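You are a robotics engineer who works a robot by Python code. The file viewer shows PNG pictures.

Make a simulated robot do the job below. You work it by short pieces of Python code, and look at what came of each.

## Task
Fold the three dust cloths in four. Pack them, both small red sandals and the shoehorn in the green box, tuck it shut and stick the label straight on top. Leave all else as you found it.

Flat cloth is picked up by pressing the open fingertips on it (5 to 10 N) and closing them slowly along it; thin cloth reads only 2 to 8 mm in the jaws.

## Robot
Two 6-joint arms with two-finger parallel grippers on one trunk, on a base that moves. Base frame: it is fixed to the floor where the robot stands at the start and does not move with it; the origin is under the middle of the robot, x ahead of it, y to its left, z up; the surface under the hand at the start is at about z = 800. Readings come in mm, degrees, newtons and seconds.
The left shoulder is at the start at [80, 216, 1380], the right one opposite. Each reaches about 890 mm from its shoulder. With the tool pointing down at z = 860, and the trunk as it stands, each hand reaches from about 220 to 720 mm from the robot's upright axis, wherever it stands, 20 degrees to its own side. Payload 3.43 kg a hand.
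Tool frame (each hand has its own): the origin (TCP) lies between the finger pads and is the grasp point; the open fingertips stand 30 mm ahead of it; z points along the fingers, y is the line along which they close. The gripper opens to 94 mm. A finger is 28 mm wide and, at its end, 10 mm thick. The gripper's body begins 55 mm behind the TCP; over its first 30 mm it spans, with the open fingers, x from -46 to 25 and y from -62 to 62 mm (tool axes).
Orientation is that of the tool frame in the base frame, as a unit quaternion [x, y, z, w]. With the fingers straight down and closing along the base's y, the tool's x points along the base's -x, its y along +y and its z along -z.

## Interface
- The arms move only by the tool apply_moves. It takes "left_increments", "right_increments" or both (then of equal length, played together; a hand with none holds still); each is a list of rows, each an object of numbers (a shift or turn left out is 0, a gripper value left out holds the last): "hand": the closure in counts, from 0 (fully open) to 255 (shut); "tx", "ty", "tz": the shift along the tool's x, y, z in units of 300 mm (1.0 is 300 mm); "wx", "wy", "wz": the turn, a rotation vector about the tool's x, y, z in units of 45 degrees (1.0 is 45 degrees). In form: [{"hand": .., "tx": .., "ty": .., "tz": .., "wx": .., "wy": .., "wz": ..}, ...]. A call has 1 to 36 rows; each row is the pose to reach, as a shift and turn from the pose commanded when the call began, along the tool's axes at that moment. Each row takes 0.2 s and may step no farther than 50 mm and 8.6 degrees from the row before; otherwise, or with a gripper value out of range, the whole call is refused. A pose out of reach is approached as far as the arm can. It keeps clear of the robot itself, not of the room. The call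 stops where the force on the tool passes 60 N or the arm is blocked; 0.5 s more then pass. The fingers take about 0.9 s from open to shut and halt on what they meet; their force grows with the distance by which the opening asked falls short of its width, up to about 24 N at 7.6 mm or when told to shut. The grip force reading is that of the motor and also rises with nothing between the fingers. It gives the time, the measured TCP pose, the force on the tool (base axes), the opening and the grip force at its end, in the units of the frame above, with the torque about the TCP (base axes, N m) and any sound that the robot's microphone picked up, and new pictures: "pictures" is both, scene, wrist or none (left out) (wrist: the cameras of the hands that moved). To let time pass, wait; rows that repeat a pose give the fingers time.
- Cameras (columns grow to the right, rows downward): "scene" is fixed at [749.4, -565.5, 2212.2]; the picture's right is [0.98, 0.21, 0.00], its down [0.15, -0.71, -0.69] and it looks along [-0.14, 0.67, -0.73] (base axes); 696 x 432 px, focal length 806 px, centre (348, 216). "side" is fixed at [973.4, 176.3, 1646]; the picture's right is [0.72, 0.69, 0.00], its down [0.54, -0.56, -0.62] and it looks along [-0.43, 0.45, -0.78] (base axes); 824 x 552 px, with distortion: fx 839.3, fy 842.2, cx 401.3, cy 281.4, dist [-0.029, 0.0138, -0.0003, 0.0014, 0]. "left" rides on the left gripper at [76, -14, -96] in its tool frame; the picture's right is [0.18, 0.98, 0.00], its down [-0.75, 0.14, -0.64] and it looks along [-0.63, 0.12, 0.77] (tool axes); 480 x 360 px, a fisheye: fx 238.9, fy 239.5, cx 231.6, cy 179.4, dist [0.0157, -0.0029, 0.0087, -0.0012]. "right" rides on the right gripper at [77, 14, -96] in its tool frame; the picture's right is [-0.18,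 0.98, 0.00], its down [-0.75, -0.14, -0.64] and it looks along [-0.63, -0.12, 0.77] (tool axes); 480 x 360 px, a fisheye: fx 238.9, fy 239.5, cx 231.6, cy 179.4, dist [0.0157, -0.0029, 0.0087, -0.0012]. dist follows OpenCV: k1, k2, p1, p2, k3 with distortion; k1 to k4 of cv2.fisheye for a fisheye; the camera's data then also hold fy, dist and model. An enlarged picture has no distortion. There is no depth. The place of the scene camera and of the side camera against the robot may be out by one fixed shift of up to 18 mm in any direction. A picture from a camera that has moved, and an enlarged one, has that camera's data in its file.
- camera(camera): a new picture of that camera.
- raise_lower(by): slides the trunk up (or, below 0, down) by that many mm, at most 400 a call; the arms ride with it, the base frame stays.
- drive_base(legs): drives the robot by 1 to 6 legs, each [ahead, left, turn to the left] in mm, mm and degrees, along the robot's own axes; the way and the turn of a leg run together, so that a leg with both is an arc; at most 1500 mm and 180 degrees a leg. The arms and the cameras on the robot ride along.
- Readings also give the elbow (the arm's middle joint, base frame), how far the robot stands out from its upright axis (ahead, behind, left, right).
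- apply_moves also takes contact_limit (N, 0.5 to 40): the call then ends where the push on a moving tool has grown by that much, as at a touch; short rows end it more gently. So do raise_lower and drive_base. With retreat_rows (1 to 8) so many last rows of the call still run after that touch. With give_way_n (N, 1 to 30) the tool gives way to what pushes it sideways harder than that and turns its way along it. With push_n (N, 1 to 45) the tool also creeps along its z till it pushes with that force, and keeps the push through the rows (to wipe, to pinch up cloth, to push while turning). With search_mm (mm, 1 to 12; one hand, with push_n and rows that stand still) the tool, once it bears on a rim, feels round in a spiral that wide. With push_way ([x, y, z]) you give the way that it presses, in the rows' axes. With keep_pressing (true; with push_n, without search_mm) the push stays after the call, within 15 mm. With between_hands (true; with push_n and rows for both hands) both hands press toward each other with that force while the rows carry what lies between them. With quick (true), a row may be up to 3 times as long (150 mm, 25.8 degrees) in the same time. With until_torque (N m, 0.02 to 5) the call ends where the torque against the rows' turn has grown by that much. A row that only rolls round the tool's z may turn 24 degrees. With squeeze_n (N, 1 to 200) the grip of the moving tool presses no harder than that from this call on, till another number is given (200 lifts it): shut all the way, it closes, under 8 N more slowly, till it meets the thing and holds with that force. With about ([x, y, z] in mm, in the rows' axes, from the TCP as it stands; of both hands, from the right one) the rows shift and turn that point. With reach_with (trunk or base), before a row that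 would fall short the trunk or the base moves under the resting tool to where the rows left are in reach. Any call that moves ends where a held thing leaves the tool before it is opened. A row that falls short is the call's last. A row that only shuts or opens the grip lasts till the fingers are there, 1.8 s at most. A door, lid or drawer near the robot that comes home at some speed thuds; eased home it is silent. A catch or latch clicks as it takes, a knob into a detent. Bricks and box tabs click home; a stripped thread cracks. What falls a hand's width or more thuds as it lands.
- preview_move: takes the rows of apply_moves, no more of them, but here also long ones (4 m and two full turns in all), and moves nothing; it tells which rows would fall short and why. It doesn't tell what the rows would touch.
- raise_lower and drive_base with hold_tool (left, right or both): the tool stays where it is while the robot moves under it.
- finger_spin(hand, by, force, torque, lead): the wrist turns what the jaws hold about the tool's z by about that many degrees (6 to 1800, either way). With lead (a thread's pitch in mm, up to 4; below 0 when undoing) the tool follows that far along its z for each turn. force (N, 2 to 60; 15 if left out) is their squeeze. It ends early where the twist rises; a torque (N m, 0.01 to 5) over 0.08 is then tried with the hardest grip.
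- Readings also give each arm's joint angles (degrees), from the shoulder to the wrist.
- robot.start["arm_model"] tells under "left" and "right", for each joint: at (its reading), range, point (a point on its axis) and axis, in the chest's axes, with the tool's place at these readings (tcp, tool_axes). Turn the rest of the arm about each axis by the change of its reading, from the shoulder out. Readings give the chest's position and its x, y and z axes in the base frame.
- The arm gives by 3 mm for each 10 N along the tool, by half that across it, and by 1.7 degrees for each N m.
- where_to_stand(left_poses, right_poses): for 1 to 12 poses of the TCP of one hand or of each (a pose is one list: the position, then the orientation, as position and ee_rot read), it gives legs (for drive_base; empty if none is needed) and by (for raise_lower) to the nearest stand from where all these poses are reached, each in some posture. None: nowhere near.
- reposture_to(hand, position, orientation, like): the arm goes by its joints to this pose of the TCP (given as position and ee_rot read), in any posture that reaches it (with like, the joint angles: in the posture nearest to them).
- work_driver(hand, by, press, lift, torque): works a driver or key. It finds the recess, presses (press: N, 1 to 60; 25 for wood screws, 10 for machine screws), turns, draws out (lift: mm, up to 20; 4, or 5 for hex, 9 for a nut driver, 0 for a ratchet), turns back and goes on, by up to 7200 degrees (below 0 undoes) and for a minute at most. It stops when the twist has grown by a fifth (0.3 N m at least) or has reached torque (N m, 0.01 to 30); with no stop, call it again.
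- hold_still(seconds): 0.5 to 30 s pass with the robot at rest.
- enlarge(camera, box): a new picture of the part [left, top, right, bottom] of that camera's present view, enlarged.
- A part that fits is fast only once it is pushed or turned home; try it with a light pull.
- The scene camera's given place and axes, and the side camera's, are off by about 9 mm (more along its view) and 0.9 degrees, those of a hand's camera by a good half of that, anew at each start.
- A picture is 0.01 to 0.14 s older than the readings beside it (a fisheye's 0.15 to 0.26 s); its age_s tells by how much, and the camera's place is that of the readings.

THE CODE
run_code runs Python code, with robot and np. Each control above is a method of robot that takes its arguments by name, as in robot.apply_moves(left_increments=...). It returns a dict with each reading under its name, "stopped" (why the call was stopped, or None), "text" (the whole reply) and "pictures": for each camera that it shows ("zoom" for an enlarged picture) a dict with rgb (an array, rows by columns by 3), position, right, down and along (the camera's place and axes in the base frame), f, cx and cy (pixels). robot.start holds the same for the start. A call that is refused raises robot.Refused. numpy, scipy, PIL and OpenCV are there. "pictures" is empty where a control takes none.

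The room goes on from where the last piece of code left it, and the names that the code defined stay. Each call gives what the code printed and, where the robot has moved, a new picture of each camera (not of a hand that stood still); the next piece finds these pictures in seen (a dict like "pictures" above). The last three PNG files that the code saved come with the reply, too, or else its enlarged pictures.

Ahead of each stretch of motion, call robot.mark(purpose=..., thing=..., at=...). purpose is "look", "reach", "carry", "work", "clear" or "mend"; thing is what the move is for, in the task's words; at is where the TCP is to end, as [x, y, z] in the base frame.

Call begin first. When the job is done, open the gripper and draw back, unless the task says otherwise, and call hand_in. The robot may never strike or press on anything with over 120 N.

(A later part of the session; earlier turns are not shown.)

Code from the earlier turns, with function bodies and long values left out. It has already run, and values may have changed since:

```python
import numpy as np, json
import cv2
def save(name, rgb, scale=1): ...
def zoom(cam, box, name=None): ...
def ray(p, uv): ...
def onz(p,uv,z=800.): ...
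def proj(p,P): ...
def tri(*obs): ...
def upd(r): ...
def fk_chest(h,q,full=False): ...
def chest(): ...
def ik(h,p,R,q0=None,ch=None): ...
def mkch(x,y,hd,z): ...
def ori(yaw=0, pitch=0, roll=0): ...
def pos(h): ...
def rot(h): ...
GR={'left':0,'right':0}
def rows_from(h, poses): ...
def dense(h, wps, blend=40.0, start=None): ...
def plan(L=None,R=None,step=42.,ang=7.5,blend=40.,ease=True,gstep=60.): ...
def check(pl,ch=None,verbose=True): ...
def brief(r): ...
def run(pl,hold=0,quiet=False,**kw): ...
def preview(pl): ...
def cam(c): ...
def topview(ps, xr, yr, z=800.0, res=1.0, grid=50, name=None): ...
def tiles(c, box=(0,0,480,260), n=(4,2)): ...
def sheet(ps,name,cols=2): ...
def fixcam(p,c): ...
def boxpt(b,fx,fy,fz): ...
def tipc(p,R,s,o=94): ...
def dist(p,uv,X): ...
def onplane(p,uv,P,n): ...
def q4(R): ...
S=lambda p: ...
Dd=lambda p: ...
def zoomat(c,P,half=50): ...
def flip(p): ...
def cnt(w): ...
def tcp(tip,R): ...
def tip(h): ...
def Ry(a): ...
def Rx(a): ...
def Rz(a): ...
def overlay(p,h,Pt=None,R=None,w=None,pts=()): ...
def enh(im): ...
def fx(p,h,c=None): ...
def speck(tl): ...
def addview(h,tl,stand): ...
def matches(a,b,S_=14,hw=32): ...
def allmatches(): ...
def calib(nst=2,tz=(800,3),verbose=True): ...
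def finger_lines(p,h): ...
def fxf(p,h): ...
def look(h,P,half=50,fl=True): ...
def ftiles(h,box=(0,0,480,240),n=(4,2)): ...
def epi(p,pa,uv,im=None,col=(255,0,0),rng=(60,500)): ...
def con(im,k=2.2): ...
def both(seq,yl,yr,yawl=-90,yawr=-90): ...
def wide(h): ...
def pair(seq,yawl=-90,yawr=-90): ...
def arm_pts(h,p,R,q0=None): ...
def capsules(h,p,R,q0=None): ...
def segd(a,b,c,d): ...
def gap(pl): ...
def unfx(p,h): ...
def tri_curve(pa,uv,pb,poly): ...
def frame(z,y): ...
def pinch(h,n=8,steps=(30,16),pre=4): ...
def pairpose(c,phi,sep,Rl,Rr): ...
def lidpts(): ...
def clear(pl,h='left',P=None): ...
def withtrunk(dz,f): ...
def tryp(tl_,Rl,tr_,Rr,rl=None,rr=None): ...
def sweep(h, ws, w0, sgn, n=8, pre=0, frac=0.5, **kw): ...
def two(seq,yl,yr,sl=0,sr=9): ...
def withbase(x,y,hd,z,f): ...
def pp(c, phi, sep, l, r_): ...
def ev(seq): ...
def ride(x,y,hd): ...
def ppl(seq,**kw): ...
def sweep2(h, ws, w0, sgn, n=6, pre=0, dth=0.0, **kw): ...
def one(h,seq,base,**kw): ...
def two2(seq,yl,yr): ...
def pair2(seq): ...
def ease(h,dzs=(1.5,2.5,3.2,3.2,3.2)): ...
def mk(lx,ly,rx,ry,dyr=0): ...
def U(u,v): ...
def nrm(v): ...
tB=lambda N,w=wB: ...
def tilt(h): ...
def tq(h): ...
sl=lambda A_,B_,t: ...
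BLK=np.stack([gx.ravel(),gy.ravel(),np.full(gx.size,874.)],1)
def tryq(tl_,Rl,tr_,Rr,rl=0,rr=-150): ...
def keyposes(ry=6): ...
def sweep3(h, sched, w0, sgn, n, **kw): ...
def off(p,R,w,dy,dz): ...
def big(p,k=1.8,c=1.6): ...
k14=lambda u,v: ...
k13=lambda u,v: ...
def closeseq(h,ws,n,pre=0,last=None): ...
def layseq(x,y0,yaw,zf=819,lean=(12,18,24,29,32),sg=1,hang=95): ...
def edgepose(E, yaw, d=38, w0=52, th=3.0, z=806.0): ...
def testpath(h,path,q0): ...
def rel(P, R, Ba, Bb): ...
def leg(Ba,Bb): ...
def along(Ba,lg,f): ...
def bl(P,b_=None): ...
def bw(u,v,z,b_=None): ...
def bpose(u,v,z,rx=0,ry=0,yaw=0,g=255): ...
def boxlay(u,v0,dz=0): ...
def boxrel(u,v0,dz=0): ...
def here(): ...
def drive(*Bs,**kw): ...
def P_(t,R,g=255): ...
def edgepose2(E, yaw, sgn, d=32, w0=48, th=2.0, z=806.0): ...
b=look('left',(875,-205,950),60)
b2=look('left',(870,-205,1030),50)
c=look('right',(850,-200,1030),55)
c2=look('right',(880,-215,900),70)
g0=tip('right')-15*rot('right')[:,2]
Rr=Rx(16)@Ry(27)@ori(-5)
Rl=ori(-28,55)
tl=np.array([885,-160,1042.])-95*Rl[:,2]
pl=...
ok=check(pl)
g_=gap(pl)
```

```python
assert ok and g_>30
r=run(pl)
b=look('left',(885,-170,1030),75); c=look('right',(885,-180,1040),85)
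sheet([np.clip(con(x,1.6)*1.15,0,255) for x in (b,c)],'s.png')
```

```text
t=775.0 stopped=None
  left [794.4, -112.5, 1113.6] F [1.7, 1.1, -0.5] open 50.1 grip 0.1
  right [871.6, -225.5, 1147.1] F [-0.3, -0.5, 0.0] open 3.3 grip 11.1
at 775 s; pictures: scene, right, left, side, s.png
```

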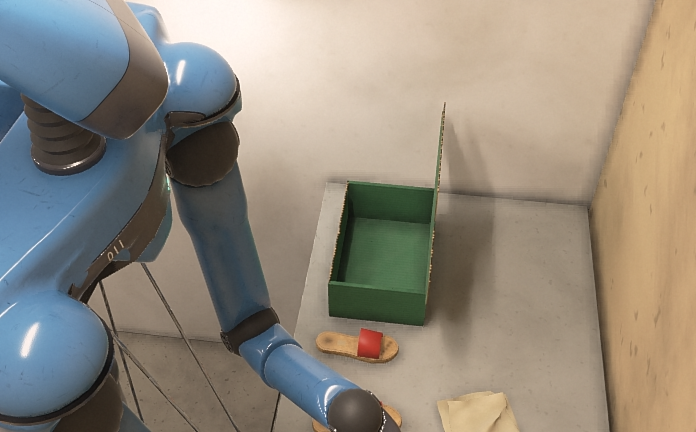

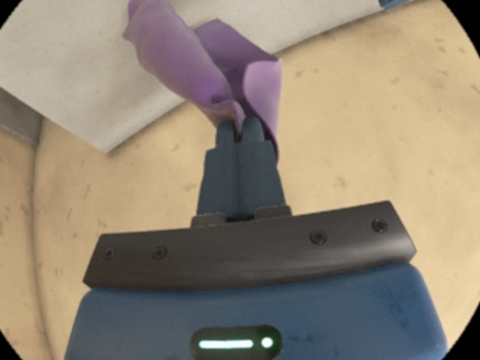

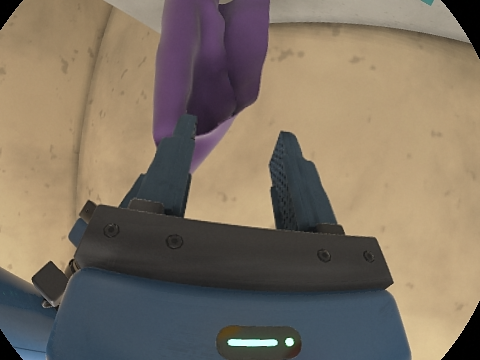

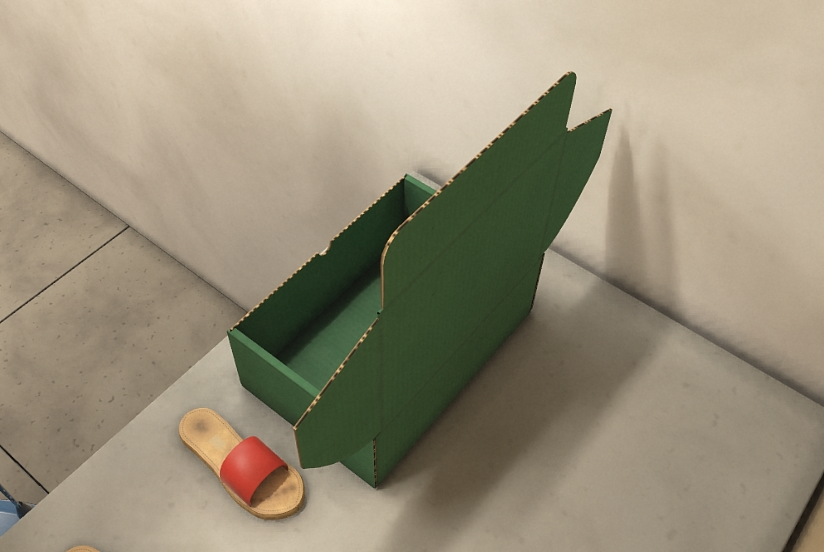

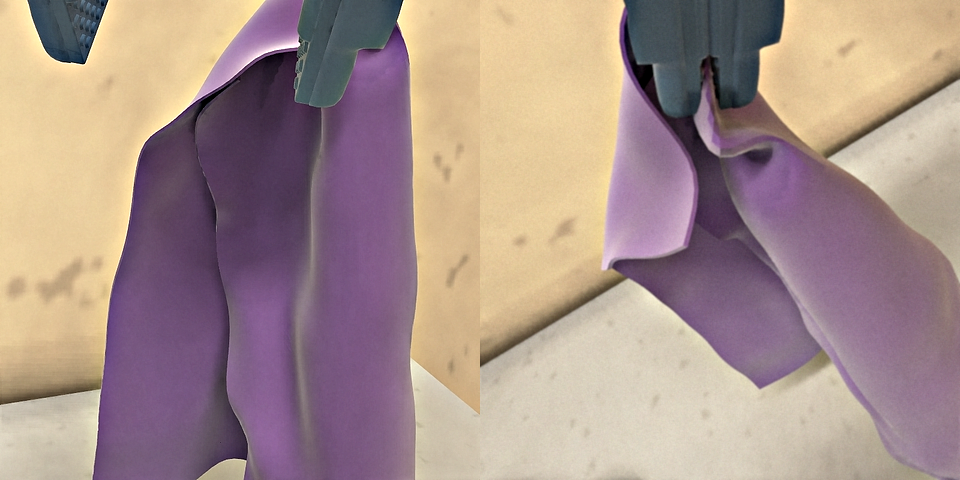

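```python
im=np.ascontiguousarray(np.clip(con(b,1.6)*1.15,0,255).astype(np.uint8))
for uv,col in [((207,248),(255,0,0)),((170,256),(0,255,0)),((128,268),(0,0,255)),((215,180),(255,255,0))]:
    o,d=ray(c,uv); ss=np.arange(120,300,10); U=proj(b,[o+d*s for s in ss])
    for s,u in zip(ss,U): cv2.circle(im,(int(u[0]),int(u[1])),2,col,-1)
    print(uv,[(s,tuple(np.round(o+d*s).astype(int)),tuple(np.round(u).astype(int))) for s,u in zip(ss,U)][3:13:2])
save('s.png',cv2.resize(im,None,fx=1.6,fy=1.6))
```

```text
(207, 248) [(np.int64(150), (np.int64(857), np.int64(-193), np.int64(1093)), (np.int64(336), np.int64(53))), (np.int64(170), (np.int64(870), np.int64(-189), np.int64(1078)), (np.int64(302), np.int64(85))), (np.int64(190), (np.int64(883), np.int64(-185), np.int64(1064)), (np.int64(271), np.int64(116))), (np.int64(210), (np.int64(896), np.int64(-180), np.int64(1049)), (np.int64(242), np.int64(143))), (np.int64(230), (np.int64(909), np.int64(-176), np.int64(1034)), (np.int64(216), np.int64(169)))]
(170, 256) [(np.int64(150), (np.int64(858), np.int64(-184), np.int64(1096)), (np.int64(316), np.int64(41))), (np.int64(170), (np.int64(871), np.int64(-179), np.int64(1082)), (np.int64(280), np.int64(73))), (np.int64(190), (np.int64(884), np.int64(-173), np.int64(1068)), (np.int64(247), np.int64(103))), (np.int64(210), (np.int64(896), np.int64(-168), np.int64(1053)), (np.int64(216), np.int64(130))), (np.int64(230), (np.int64(909), np.int64(-163), np.int64(1039)), (np.int64(187), np.int64(156)))]
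(128, 268) [(np.int64(150), (np.int64(857), np.int64(-174), np.int64(1100)), (np.int64(295), np.int64(28))), (np.int64(170), (np.int64(870), np.int64(-167), np.int64(1086)), (np.int64(256), np.int64(59))), (np.int64(190), (np.int64(883), np.int64(-161), np.int64(1072)), (np.int64(220), np.int64(88))), (np.int64(210), (np.int64(896), np.int64(-154), np.int64(1059)), (np.int64(187), np.int64(116))), (np.int64(230), (np.int64(909), np.int64(-147), np.int64(1045)), (np.int64(156), np.int64(141)))]
(215, 180) [(np.int64(150), (np.int64(868), np.int64(-201), np.int64(1102)), (np.int64(340), np.int64(29))), (np.int64(170), (np.int64(883), np.int64(-198), np.int64(1088)), (np.int64(309), np.int64(57))), (np.int64(190), (np.int64(897), np.int64(-195), np.int64(1074)), (np.int64(281), np.int64(83))), (np.int64(210), (np.int64(912), np.int64(-192), np.int64(1061)), (np.int64(255), np.int64(107))), (np.int64(230), (np.int64(926), np.int64(-189), np.int64(1047)), (np.int64(231), np.int64(129)))]
at 775 s; pictures: s.png
```

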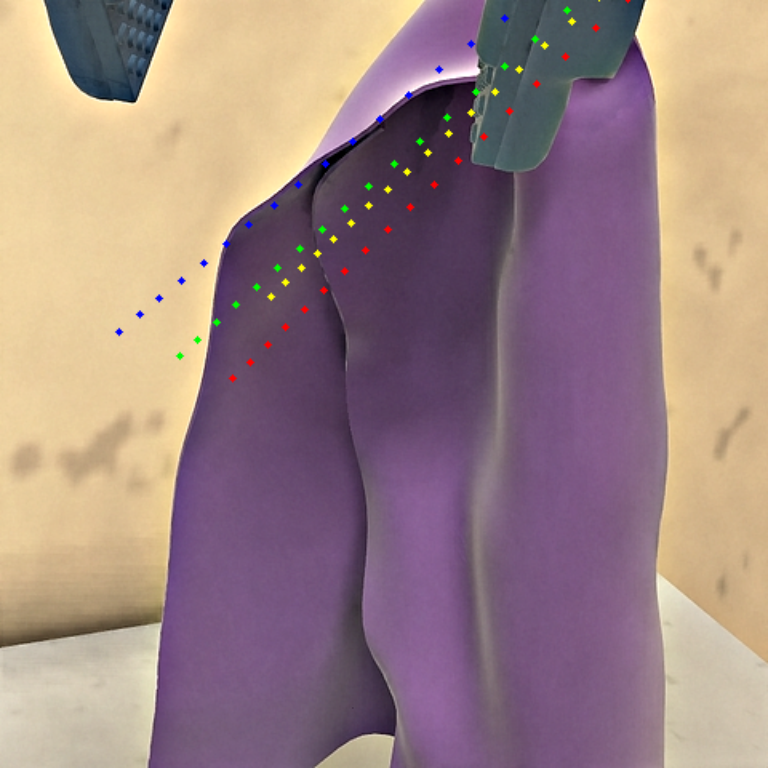

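```python
Rl=ori(-20,18)
pl=plan(L=[P_((770,-10,1060),sl(rot('left'),Rl,.3),cnt(50)),P_((765,45,1000),sl(rot('left'),Rl,.7),cnt(50)),P_((770,50,935),Rl,cnt(50))],
        R=[P_((890,-200,1130),Rx(10)@Ry(30)@ori(-35)),P_((895,-140,1135),Rx(8)@Ry(32)@ori(-65)),P_((895,-85,1125),Rx(8)@Ry(32)@ori(-80))],step=24,ang=6.5)
ok=check(pl); g_=gap(pl); c1=clear(pl); assert ok and g_>25 and c1>35
r=run(pl)
b=look('left',(900,-85,900),100); c=look('right',(900,-85,1000),110)
sheet([np.clip(con(x,1.6)*1.15,0,255) for x in (b,c)],'s.png')
```

```text
left 14 rows; worst ik err 0.0 
   qmin [-41.1   -4.11   0.   105.5  -11.54 -89.58   1.41] qmax [-22.88   5.83   0.   124.64  -0.21 -67.09  12.14] 
   qend [-22.88   2.07   0.   105.5   -0.8  -89.58   2.48]
right 14 rows; worst ik err 0.0 
   qmin [ -14.18   19.44    0.    113.24   -1.06 -106.4    13.17] qmax [   8.13   20.13    0.    116.34   18.29 -100.5    96.25] 
   qend [ -14.18   20.13    0.    113.24   -1.06 -100.5    96.25]
least gap between arms 68 (parts 3,6) at row 0
left arm to obstacle: 213 (part 1, row 13)
t=779.0 stopped=None
  left [759.7, 53.1, 963.4] F [0.6, 1.0, 2.0] open 50.1 grip 0.0
  right [879.0, -88.7, 1150.1] F [-1.6, -1.7, -0.4] open 3.0 grip 10.7
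at 779 s; pictures: scene, right, left, side, s.png
```

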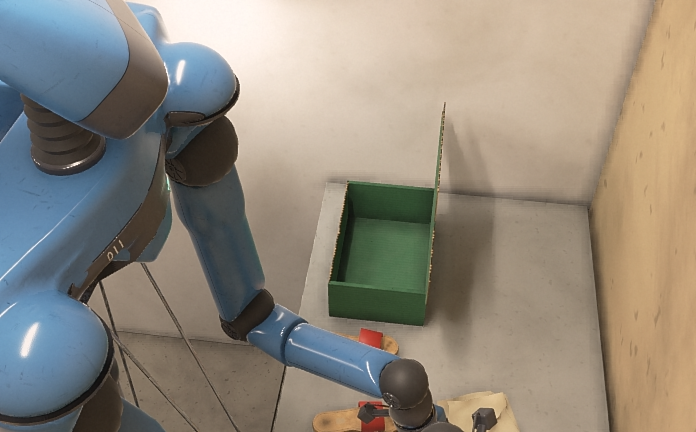

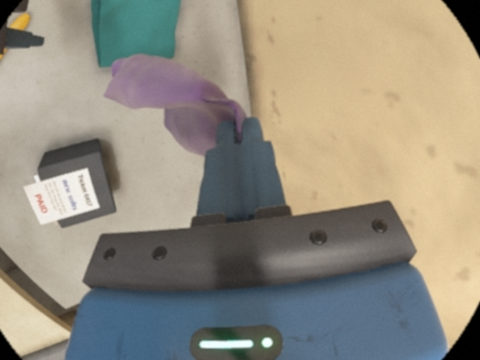

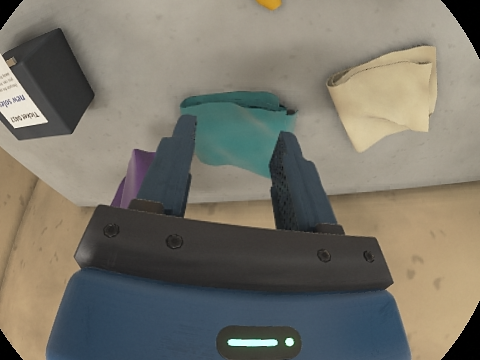

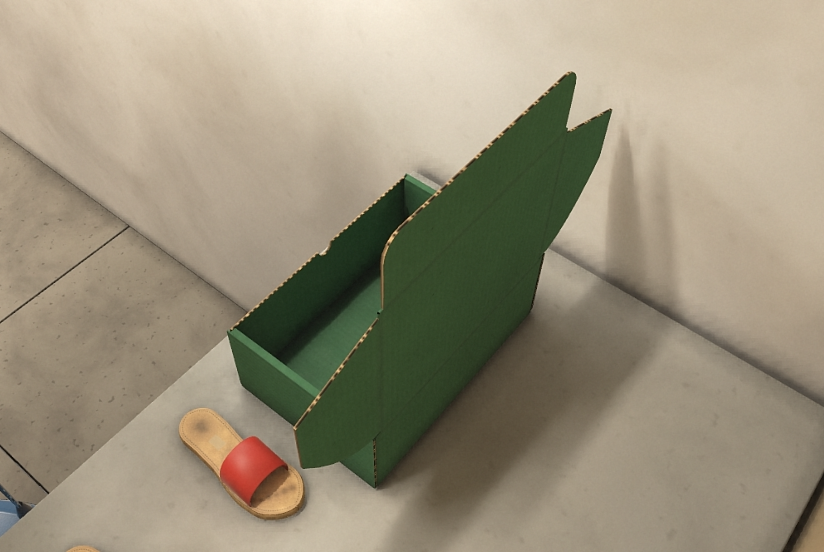

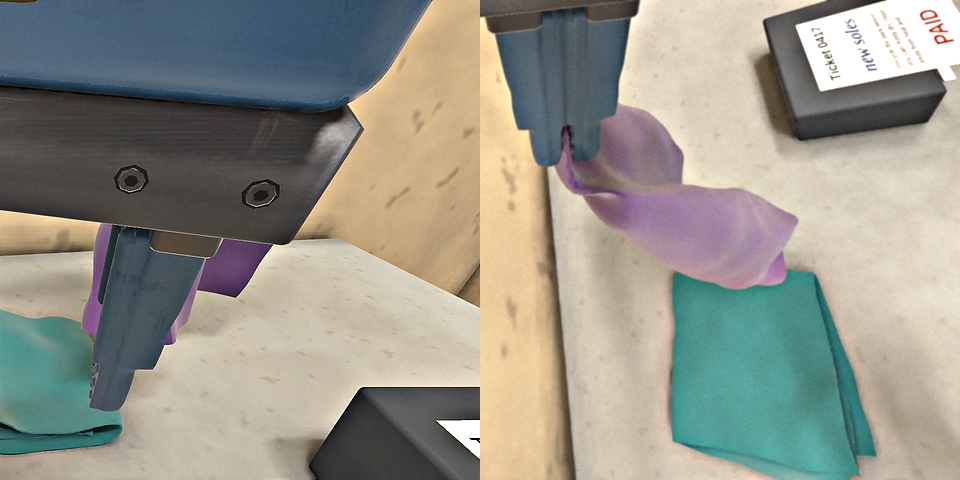

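```python
sq=[P_((900,-115,1105),Rx(10)@Ry(30)@ori(-80)),P_((902,-190,1030),Rx(12)@Ry(22)@ori(-80)),P_((900,-290,920),Rx(14)@Ry(16)@ori(-80)),P_((897,-372,838),Rx(14)@Ry(14)@ori(-80))]
pl=plan(R=sq,step=24,blend=30)
Re=Rx(14)@Ry(14)@ori(-80)
pl['right']+=[P_((897,-373,838),Re,cnt(20)),P_((897,-376,842),Re,cnt(36))]
ok=check(pl); g_=gap(pl); clear(pl,'right',BLK); assert ok and g_>25
r=run(pl,quiet=True); print(r['stopped'])
pl=plan(R=[P_((895,-365,900),Rx(10)@Ry(14)@ori(-70),cnt(46)),P_((885,-290,945),Ry(10)@ori(-25),cnt(46)),P_((880,-260,950),Ry(8)@ori(0),cnt(46))],step=30)
assert check(pl); r=run(pl)
b=look('left',(900,-220,810),70); c=look('right',(900,-240,810),125)
sheet([con(b,1.5),con(c,1.5)],'s.png')
Rf=fx(cam('right'),'right'); topview([Rf],(780,1060),(-440,-20),z=806,res=.5,grid=20,name='t.png');
```

```text
right 20 rows; worst ik err 0.0 
   qmin [ -12.39   18.02    0.     46.9     0.71 -100.06   52.2 ] qmax [ 24.73  30.45   0.   112.7   19.35 -70.85  95.26] 
   qend [ 24.73  30.41   0.    47.72  19.29 -71.68  52.2 ]
least gap between arms 111 (parts 1,6) at row 0
right arm to obstacle: 99 (part 7, row 13)
None
right 13 rows; worst ik err 0.0 
   qmin [  5.46  21.12   0.    54.19   0.71 -97.41  -5.04] qmax [ 24.08  28.33   0.    84.19  17.8  -75.14  52.11] 
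   qend [  5.46  21.18   0.    84.19   0.71 -97.41  -5.04]
t=789.8 stopped=None
  left [759.5, 53.2, 963.6] F [0.7, 0.2, 2.8] open 50.1 grip 0.0
  right [875.5, -259.5, 979.2] F [0.3, -1.6, 0.0] open 46.2 grip 0.1
at 790 s; pictures: scene, right, side, s.png, t.png
```

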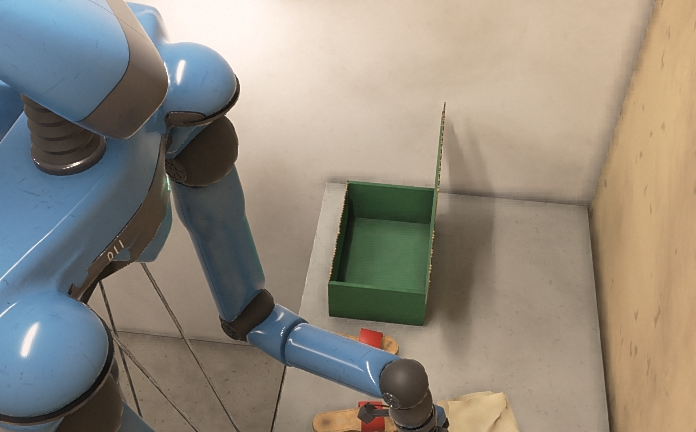

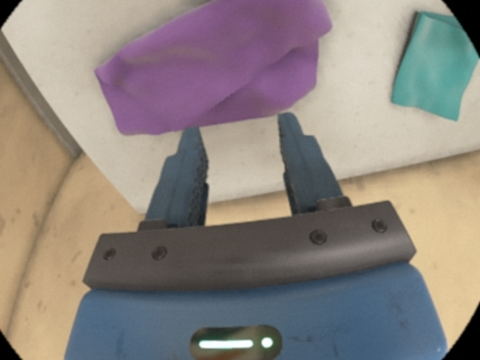

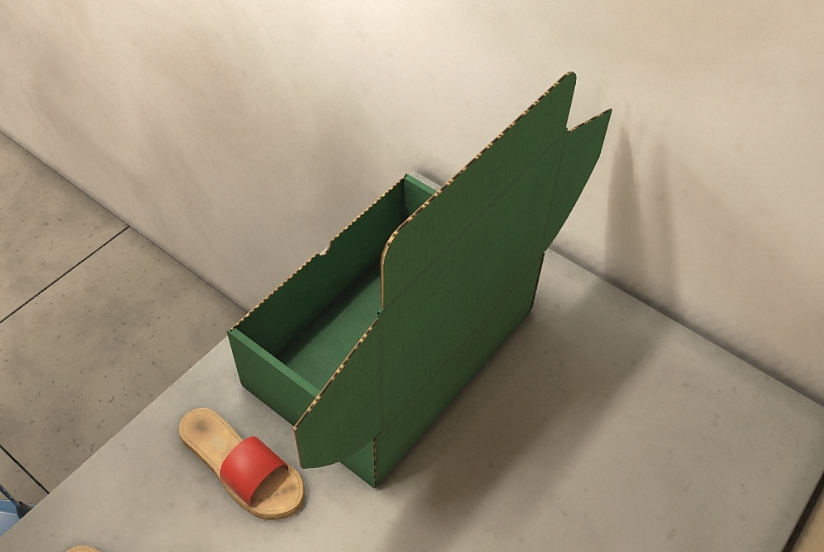

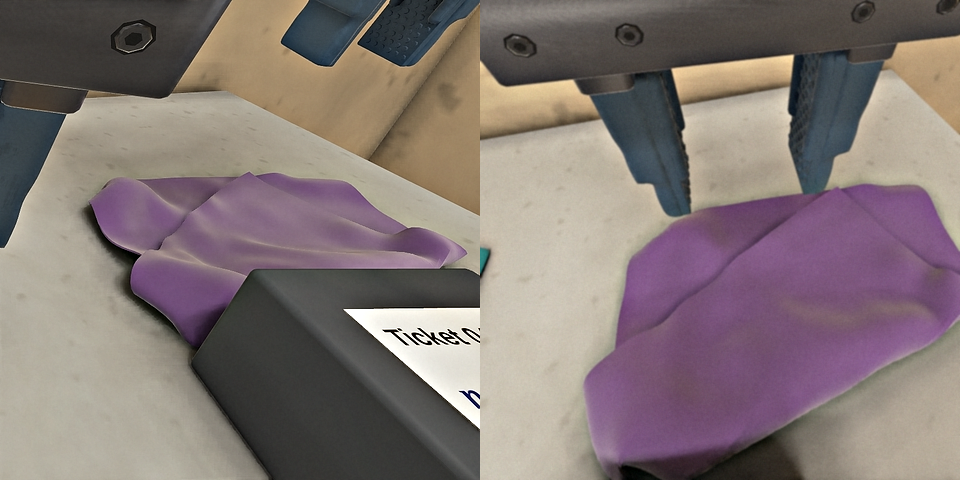

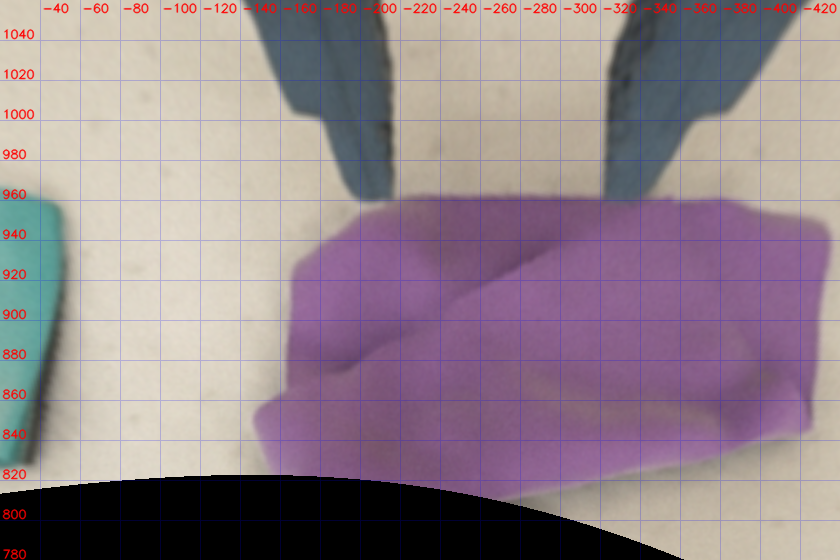

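```python
b=look('left',(845,-160,812),20); b2=look('left',(905,-175,812),20); c=look('right',(850,-165,810),40); d=look('right',(945,-350,808),32); e=look('right',(890,-415,808),45); f=look('left',(950,-345,808),16)
sheet([con(x,1.8) for x in (b,b2,c,d,e,f)],'s.png',3)
```

```text
at 790 s; pictures: s.png
```

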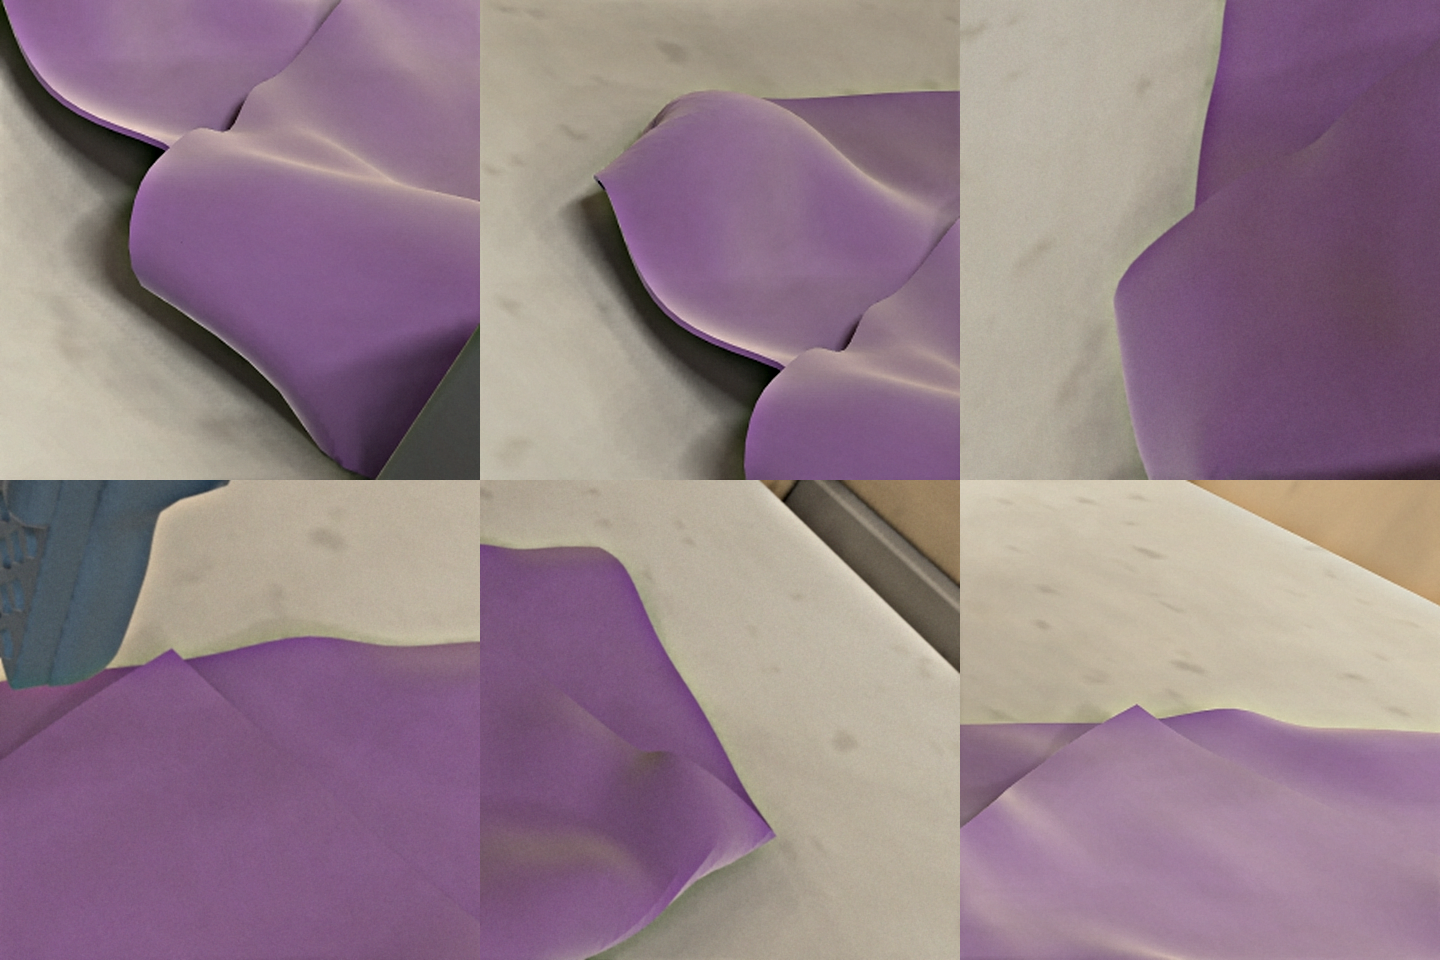

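```python
print(tri((d,(172,170)),(f,(177,226))))
print(onz(c,(235,210),815),onz(c,(155,295),818),onz(c,(345,155),810))
Rr=ori(26)
pl=plan(R=[P_((868,-209,850),Rr,cnt(42)),P_((868,-208,809),Rr,cnt(42))],step=28)
ok=check(pl); clear(pl,'right',BLK); assert ok
robot.mark(purpose='mend',thing='purple dust cloth, rolled corner',at=[868.,-208.,835.])
run(pl,quiet=True)
closeseq('right',[35,28,20,12],7,pre=3)
r=upd(robot.apply_moves(right_increments=[dict(tx=0.,hand=255)],push_n=5)); GR['right']=255; brief(r)
Rr=Rz(20)@Rx(14)@ori(0)
pl=plan(R=[P_((866,-190,850),sl(ori(26),Rr,.5)),P_((862,-130,915),Rr)],step=22); assert check(pl); r=run(pl)
b=look('left',(860,-120,870),55); c=look('right',(850,-130,860),100)
sheet([con(b,1.5),con(c,1.5)],'s.png')
```

```text
(array([ 962.3 , -354.3 ,  808.69]), array([0.26, 0.26]))
[ 862.55 -165.79  815.  ] [ 847.37 -150.29  818.  ] [ 871.7  -191.99  810.  ]
right 7 rows; worst ik err 0.0 
   qmin [ -0.68  21.16   0.    49.02  -0.01 -96.26 -25.42] qmax [  4.83  27.47   0.    82.18   0.85 -76.49  -7.5 ] 
   qend [ -0.68  27.47   0.    49.02  -0.01 -76.49 -25.03]
right arm to obstacle: 41 (part 4, row 6)
t=793.8 stopped=None
  left [758.9, 53.5, 963.8] F [0.6, 0.5, 2.2] open 50.1 grip 0.0
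  right [868.7, -207.8, 834.5] F [0.6, 0.4, 7.8] open 11.1 grip 2.0
t=794.7 stopped=None
  left [759.2, 53.3, 963.8] F [0.6, 0.4, 2.2] open 50.1 grip 0.1
  right [868.8, -208.6, 835.1] F [0.6, -0.3, 5.0] open 3.9 grip 24.0
right 8 rows; worst ik err 0.0 
   qmin [ -3.38  26.39   0.    49.46   1.51 -98.93 -25.2 ] qmax [ -0.04  27.75   0.    68.57  13.59 -77.79 -14.66] 
   qend [ -3.38  26.58   0.    68.57  13.59 -98.93 -14.66]
t=796.8 stopped=None
  left [759.3, 53.3, 963.8] F [0.7, 0.7, 1.4] open 50.1 grip 0.1
  right [863.1, -135.5, 942.3] F [0.2, 0.2, 0.0] open 3.9 grip 24.3
at 797 s; pictures: scene, right, side, s.png
```

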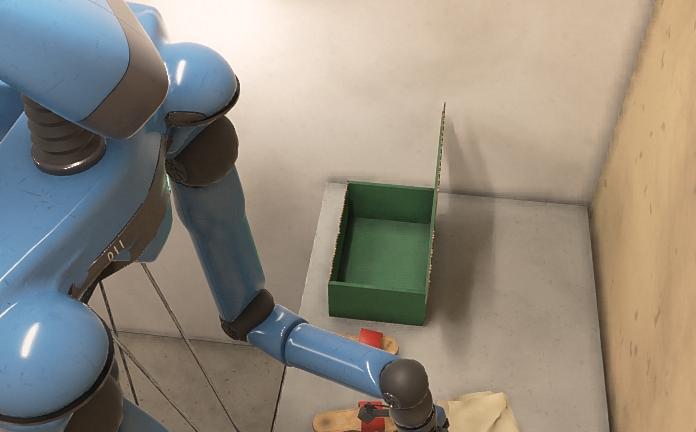

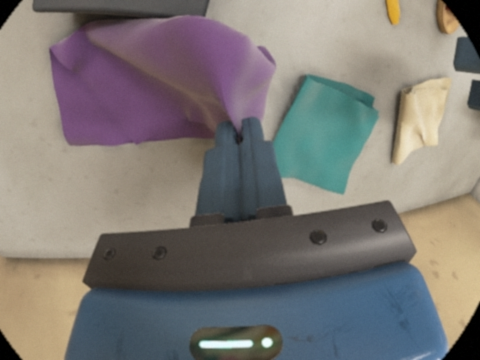

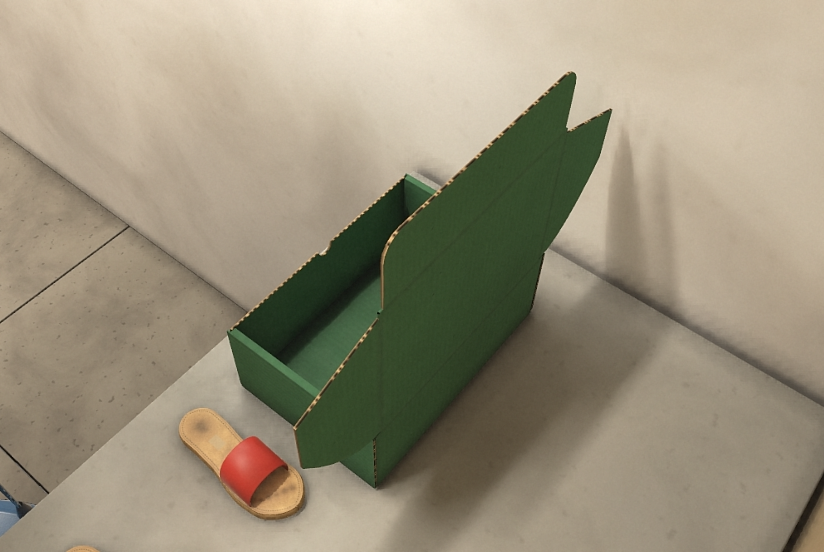

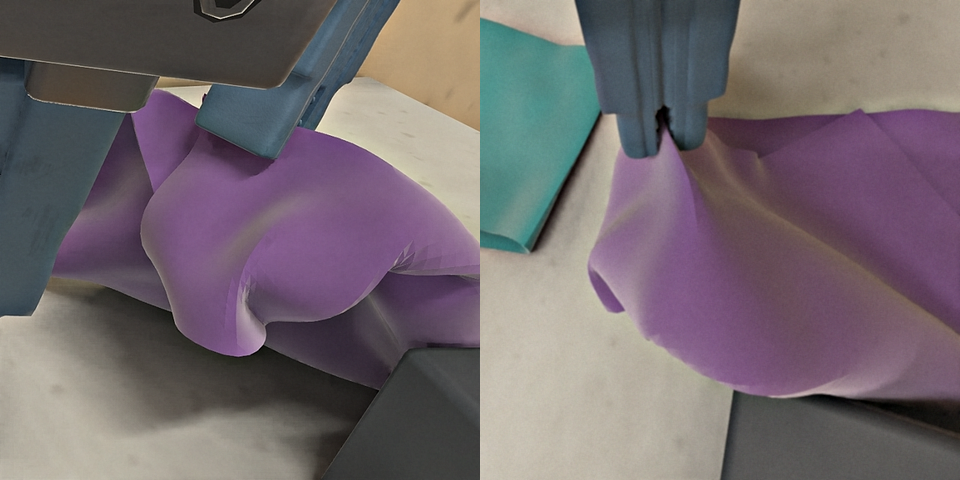

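```python
Rr=Rz(10)@Rx(14)@Ry(10)@ori(0)
pl=plan(R=[P_((895,-140,1010),Rr)],step=24); assert check(pl); r=run(pl)
b=look('left',(890,-130,900),85); c=look('right',(880,-140,920),110)
sheet([con(b,1.5),con(c,1.5)],'s.png')
```

```text
right 6 rows; worst ik err 0.0 
   qmin [  -3.37   25.27    0.     70.8    13.65 -103.77  -13.01] qmax [ -1.35  26.09   0.    86.93  15.58 -99.54  -2.26] 
   qend [  -1.35   25.49    0.     86.93   15.58 -103.77   -2.26]
t=800.4 stopped=None
  left [759.4, 53.3, 963.6] F [0.9, 0.7, 1.4] open 50.1 grip 0.0
  right [891.3, -148.6, 1038.7] F [0.5, -0.6, -0.3] open 3.9 grip 24.3
at 801 s; pictures: scene, right, side, s.png
```

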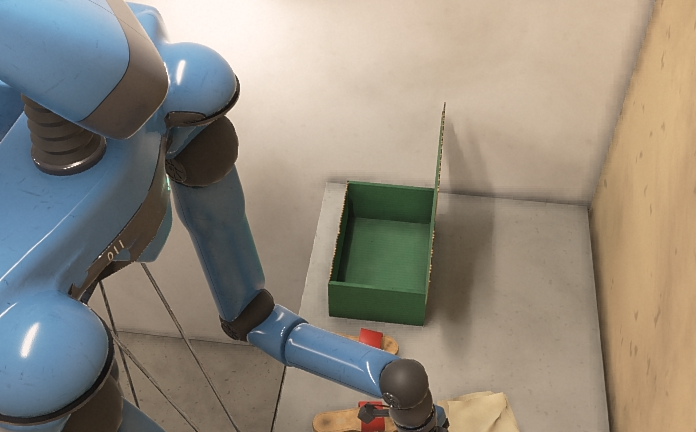

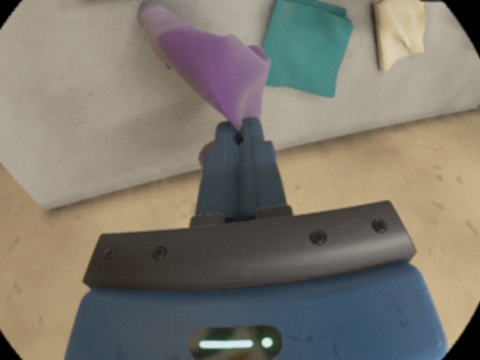

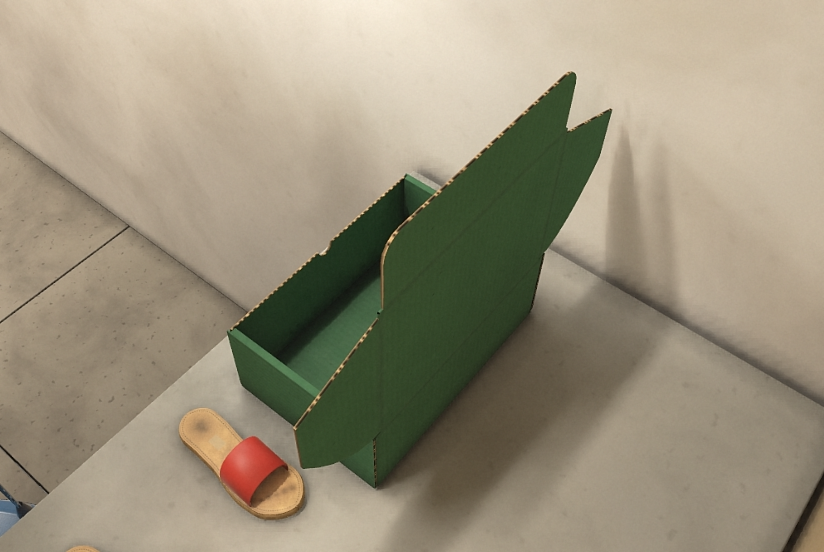

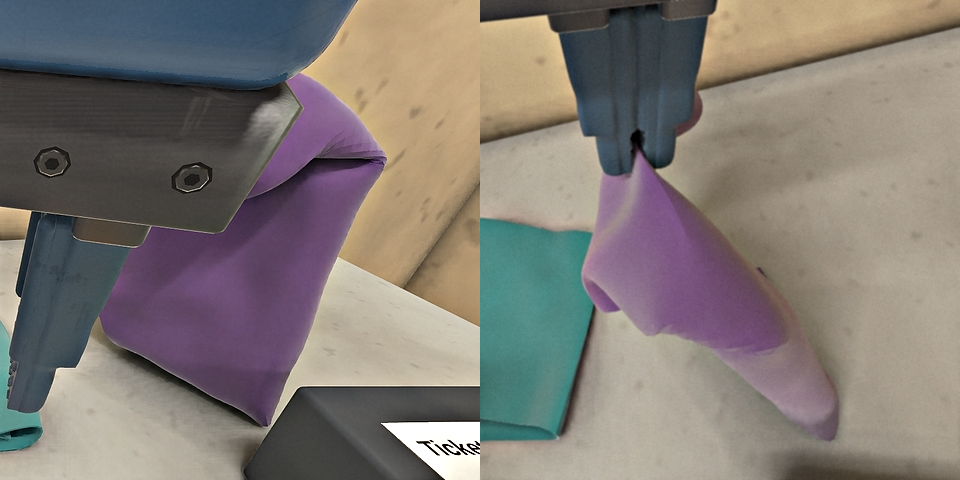

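```python
Rr=Rx(12)@Ry(24)@ori(0); Rl=ori(-50,48)
pl=plan(L=[P_((745,45,1040),Rl,cnt(80))],R=[P_((905,-170,1110),Rr)],step=24); ok=check(pl); g_=gap(pl); c1=clear(pl); assert ok and g_>25 and c1>35
r=run(pl)
b=look('left',(905,-170,1000),85); c=look('right',(890,-170,1020),110)
sheet([np.clip(con(x,1.6)*1.2,0,255) for x in (b,c)],'s.png')
```

```text
left 7 rows; worst ik err 0.0 
   qmin [-22.22 -11.16   0.   108.45   0.83 -88.42 -38.62] qmax [ -7.97   0.33   0.   126.25  30.81 -77.64  -0.12] 
   qend [ -7.97 -11.16   0.   126.25  30.81 -77.64 -38.62]
right 7 rows; worst ik err 0.0 
   qmin [  -1.17   23.24    0.     89.21   11.29 -106.02   -1.73] qmax [   0.05   24.98    0.    107.58   15.22 -103.94    8.3 ] 
   qend [   0.05   23.25    0.    107.58   11.29 -106.02    8.3 ]
least gap between arms 160 (parts 3,4) at row 0
left arm to obstacle: 175 (part 1, row 6)
t=803.7 stopped=None
  left [731.7, 62.4, 1061.0] F [-0.7, 0.4, -0.6] open 80.1 grip 0.0
  right [892.5, -175.5, 1136.3] F [-0.9, -0.1, -0.2] open 3.9 grip 23.9
at 804 s; pictures: scene, right, left, side, s.png
```

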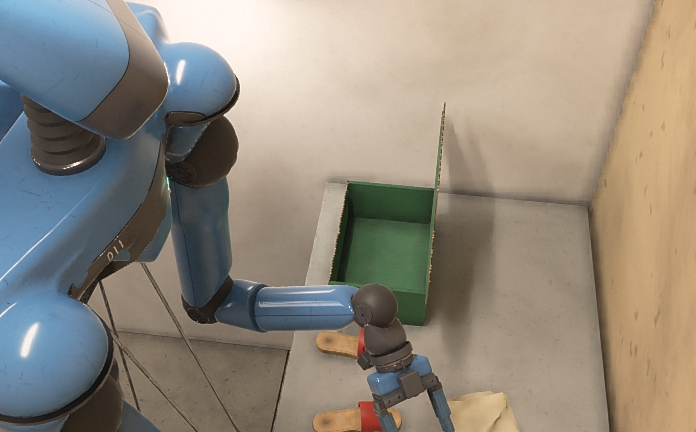

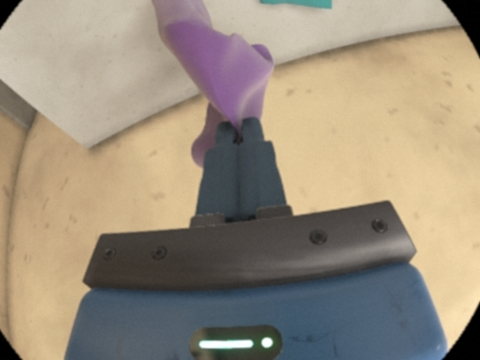

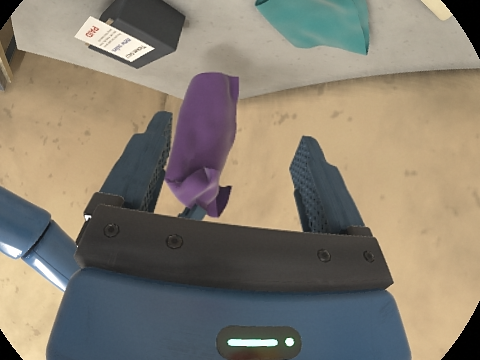

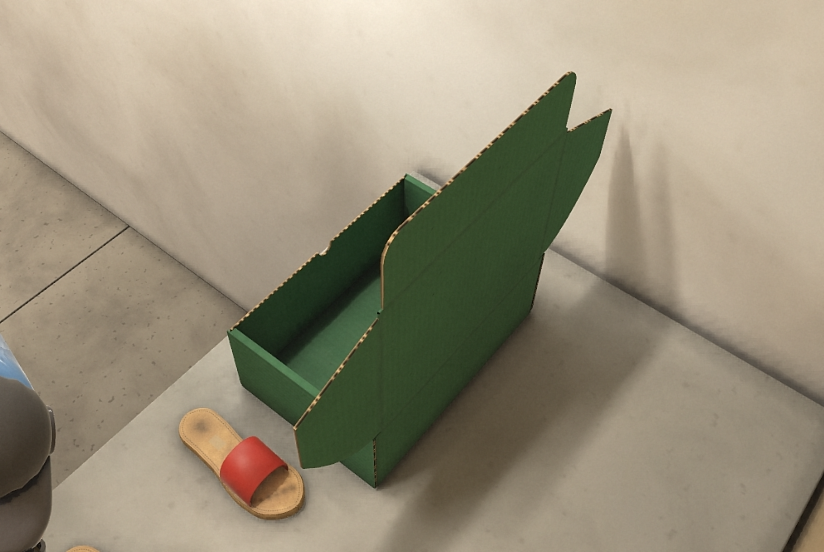

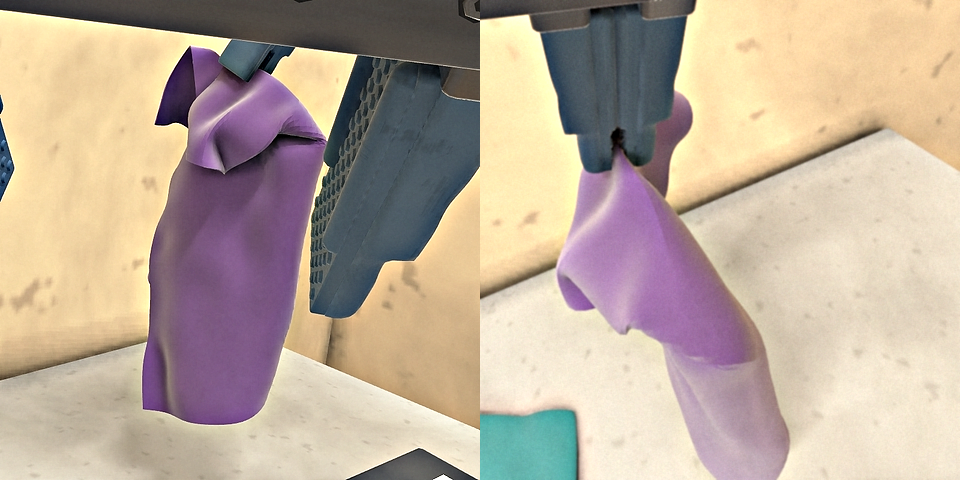

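```python
for uv in [(143,408),(225,424),(157,125)]:
    o,d=ray(b,uv); print(uv,[np.round(o+d*s) for s in (330,370,410)])
o,d=ray(c,(760-480,470)); print([np.round(o+d*s) for s in (250,300,350)])
```

```text
(143, 408) [array([846., -61., 922.]), array([871., -87., 905.]), array([ 896., -112.,  887.])]
(225, 424) [array([813., -88., 923.]), array([ 835., -117.,  905.]), array([ 856., -146.,  887.])]
(157, 125) [array([ 880.,  -75., 1067.]), array([ 910., -102., 1066.]), array([ 939., -130., 1066.])]
[array([ 847., -182.,  955.]), array([ 859., -183.,  906.]), array([ 872., -184.,  858.])]
at 804 s; pictures: none, as the robot has not moved
```

```python
sq=[P_((895,-75,1105),Rx(10)@Ry(24)@ori(0)),P_((895,-85,1062),Rx(12)@Ry(20)@ori(0)),P_((895,-140,1025),Rx(14)@Ry(16)@ori(0)),P_((893,-235,940),Rx(16)@Ry(14)@ori(0)),P_((890,-345,838),Rx(16)@Ry(13)@ori(0))]
pl=plan(R=sq,step=26,blend=25)
Re=Rx(16)@Ry(13)@ori(0)
pl['right']+=[P_((890,-346,838),Re,cnt(18)),P_((890,-350,842),Re,cnt(34)),P_((890,-355,858),Re,cnt(40))]
ok=check(pl); g_=gap(pl); clear(pl,'right',BLK); assert ok and g_>25
r=run(pl,quiet=True); print(r['stopped'])
Rl=ori(-50,22)
pl=plan(L=[P_((790,20,990),sl(rot('left'),Rl,.6),cnt(60)),P_((830,-10,940),Rl,cnt(48))],R=[P_((890,-350,900),Rx(10)@Ry(12)@ori(8),cnt(46)),P_((885,-300,945),Ry(8)@ori(25),cnt(46))],step=30)
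assert check(pl); g_=gap(pl); assert g_>25; r=run(pl)
b=look('left',(900,-170,810),100); c=look('right',(900,-290,810),125)
sheet([con(b,1.5),con(c,1.5)],'s.png')
Rf=fx(cam('right'),'right'); topview([Rf],(780,1060),(-440,-20),z=806,res=.5,grid=20,name='t.png');
```

```text
right 23 rows; worst ik err 0.0 
   qmin [ -11.95   19.25    0.     50.78    4.15 -105.76  -25.6 ] qmax [ 23.55  28.08   0.   107.96  20.39 -73.38  16.48] 
   qend [ 23.55  27.51   0.    55.35  20.1  -77.51 -24.9 ]
least gap between arms 138 (parts 5,6) at row 4
right arm to obstacle: 84 (part 7, row 16)
None
left 7 rows; worst ik err 0.0 
   qmin [-21.36  -8.59   0.    90.86  10.49 -85.64 -36.59] qmax [ -9.7   13.48   0.   123.9   27.94 -79.36 -28.05] 
   qend [-21.36  13.48   0.    90.86  10.49 -84.95 -28.05]
right 7 rows; worst ik err 0.0 
   qmin [ 10.06  22.8    0.    57.85   1.34 -95.72 -34.55] qmax [ 22.96  26.95   0.    80.79  18.79 -78.95 -25.21] 
   qend [ 10.06  22.8    0.    80.79   1.34 -95.72 -34.55]
least gap between arms 198 (parts 5,3) at row 6
t=812.0 stopped=None
  left [822.2, -2.0, 967.1] F [1.7, -1.2, 0.2] open 47.1 grip 0.2
  right [881.3, -299.7, 975.3] F [1.5, -0.8, 0.3] open 45.6 grip 0.1
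at 812 s; pictures: scene, right, left, side, s.png, t.png
```

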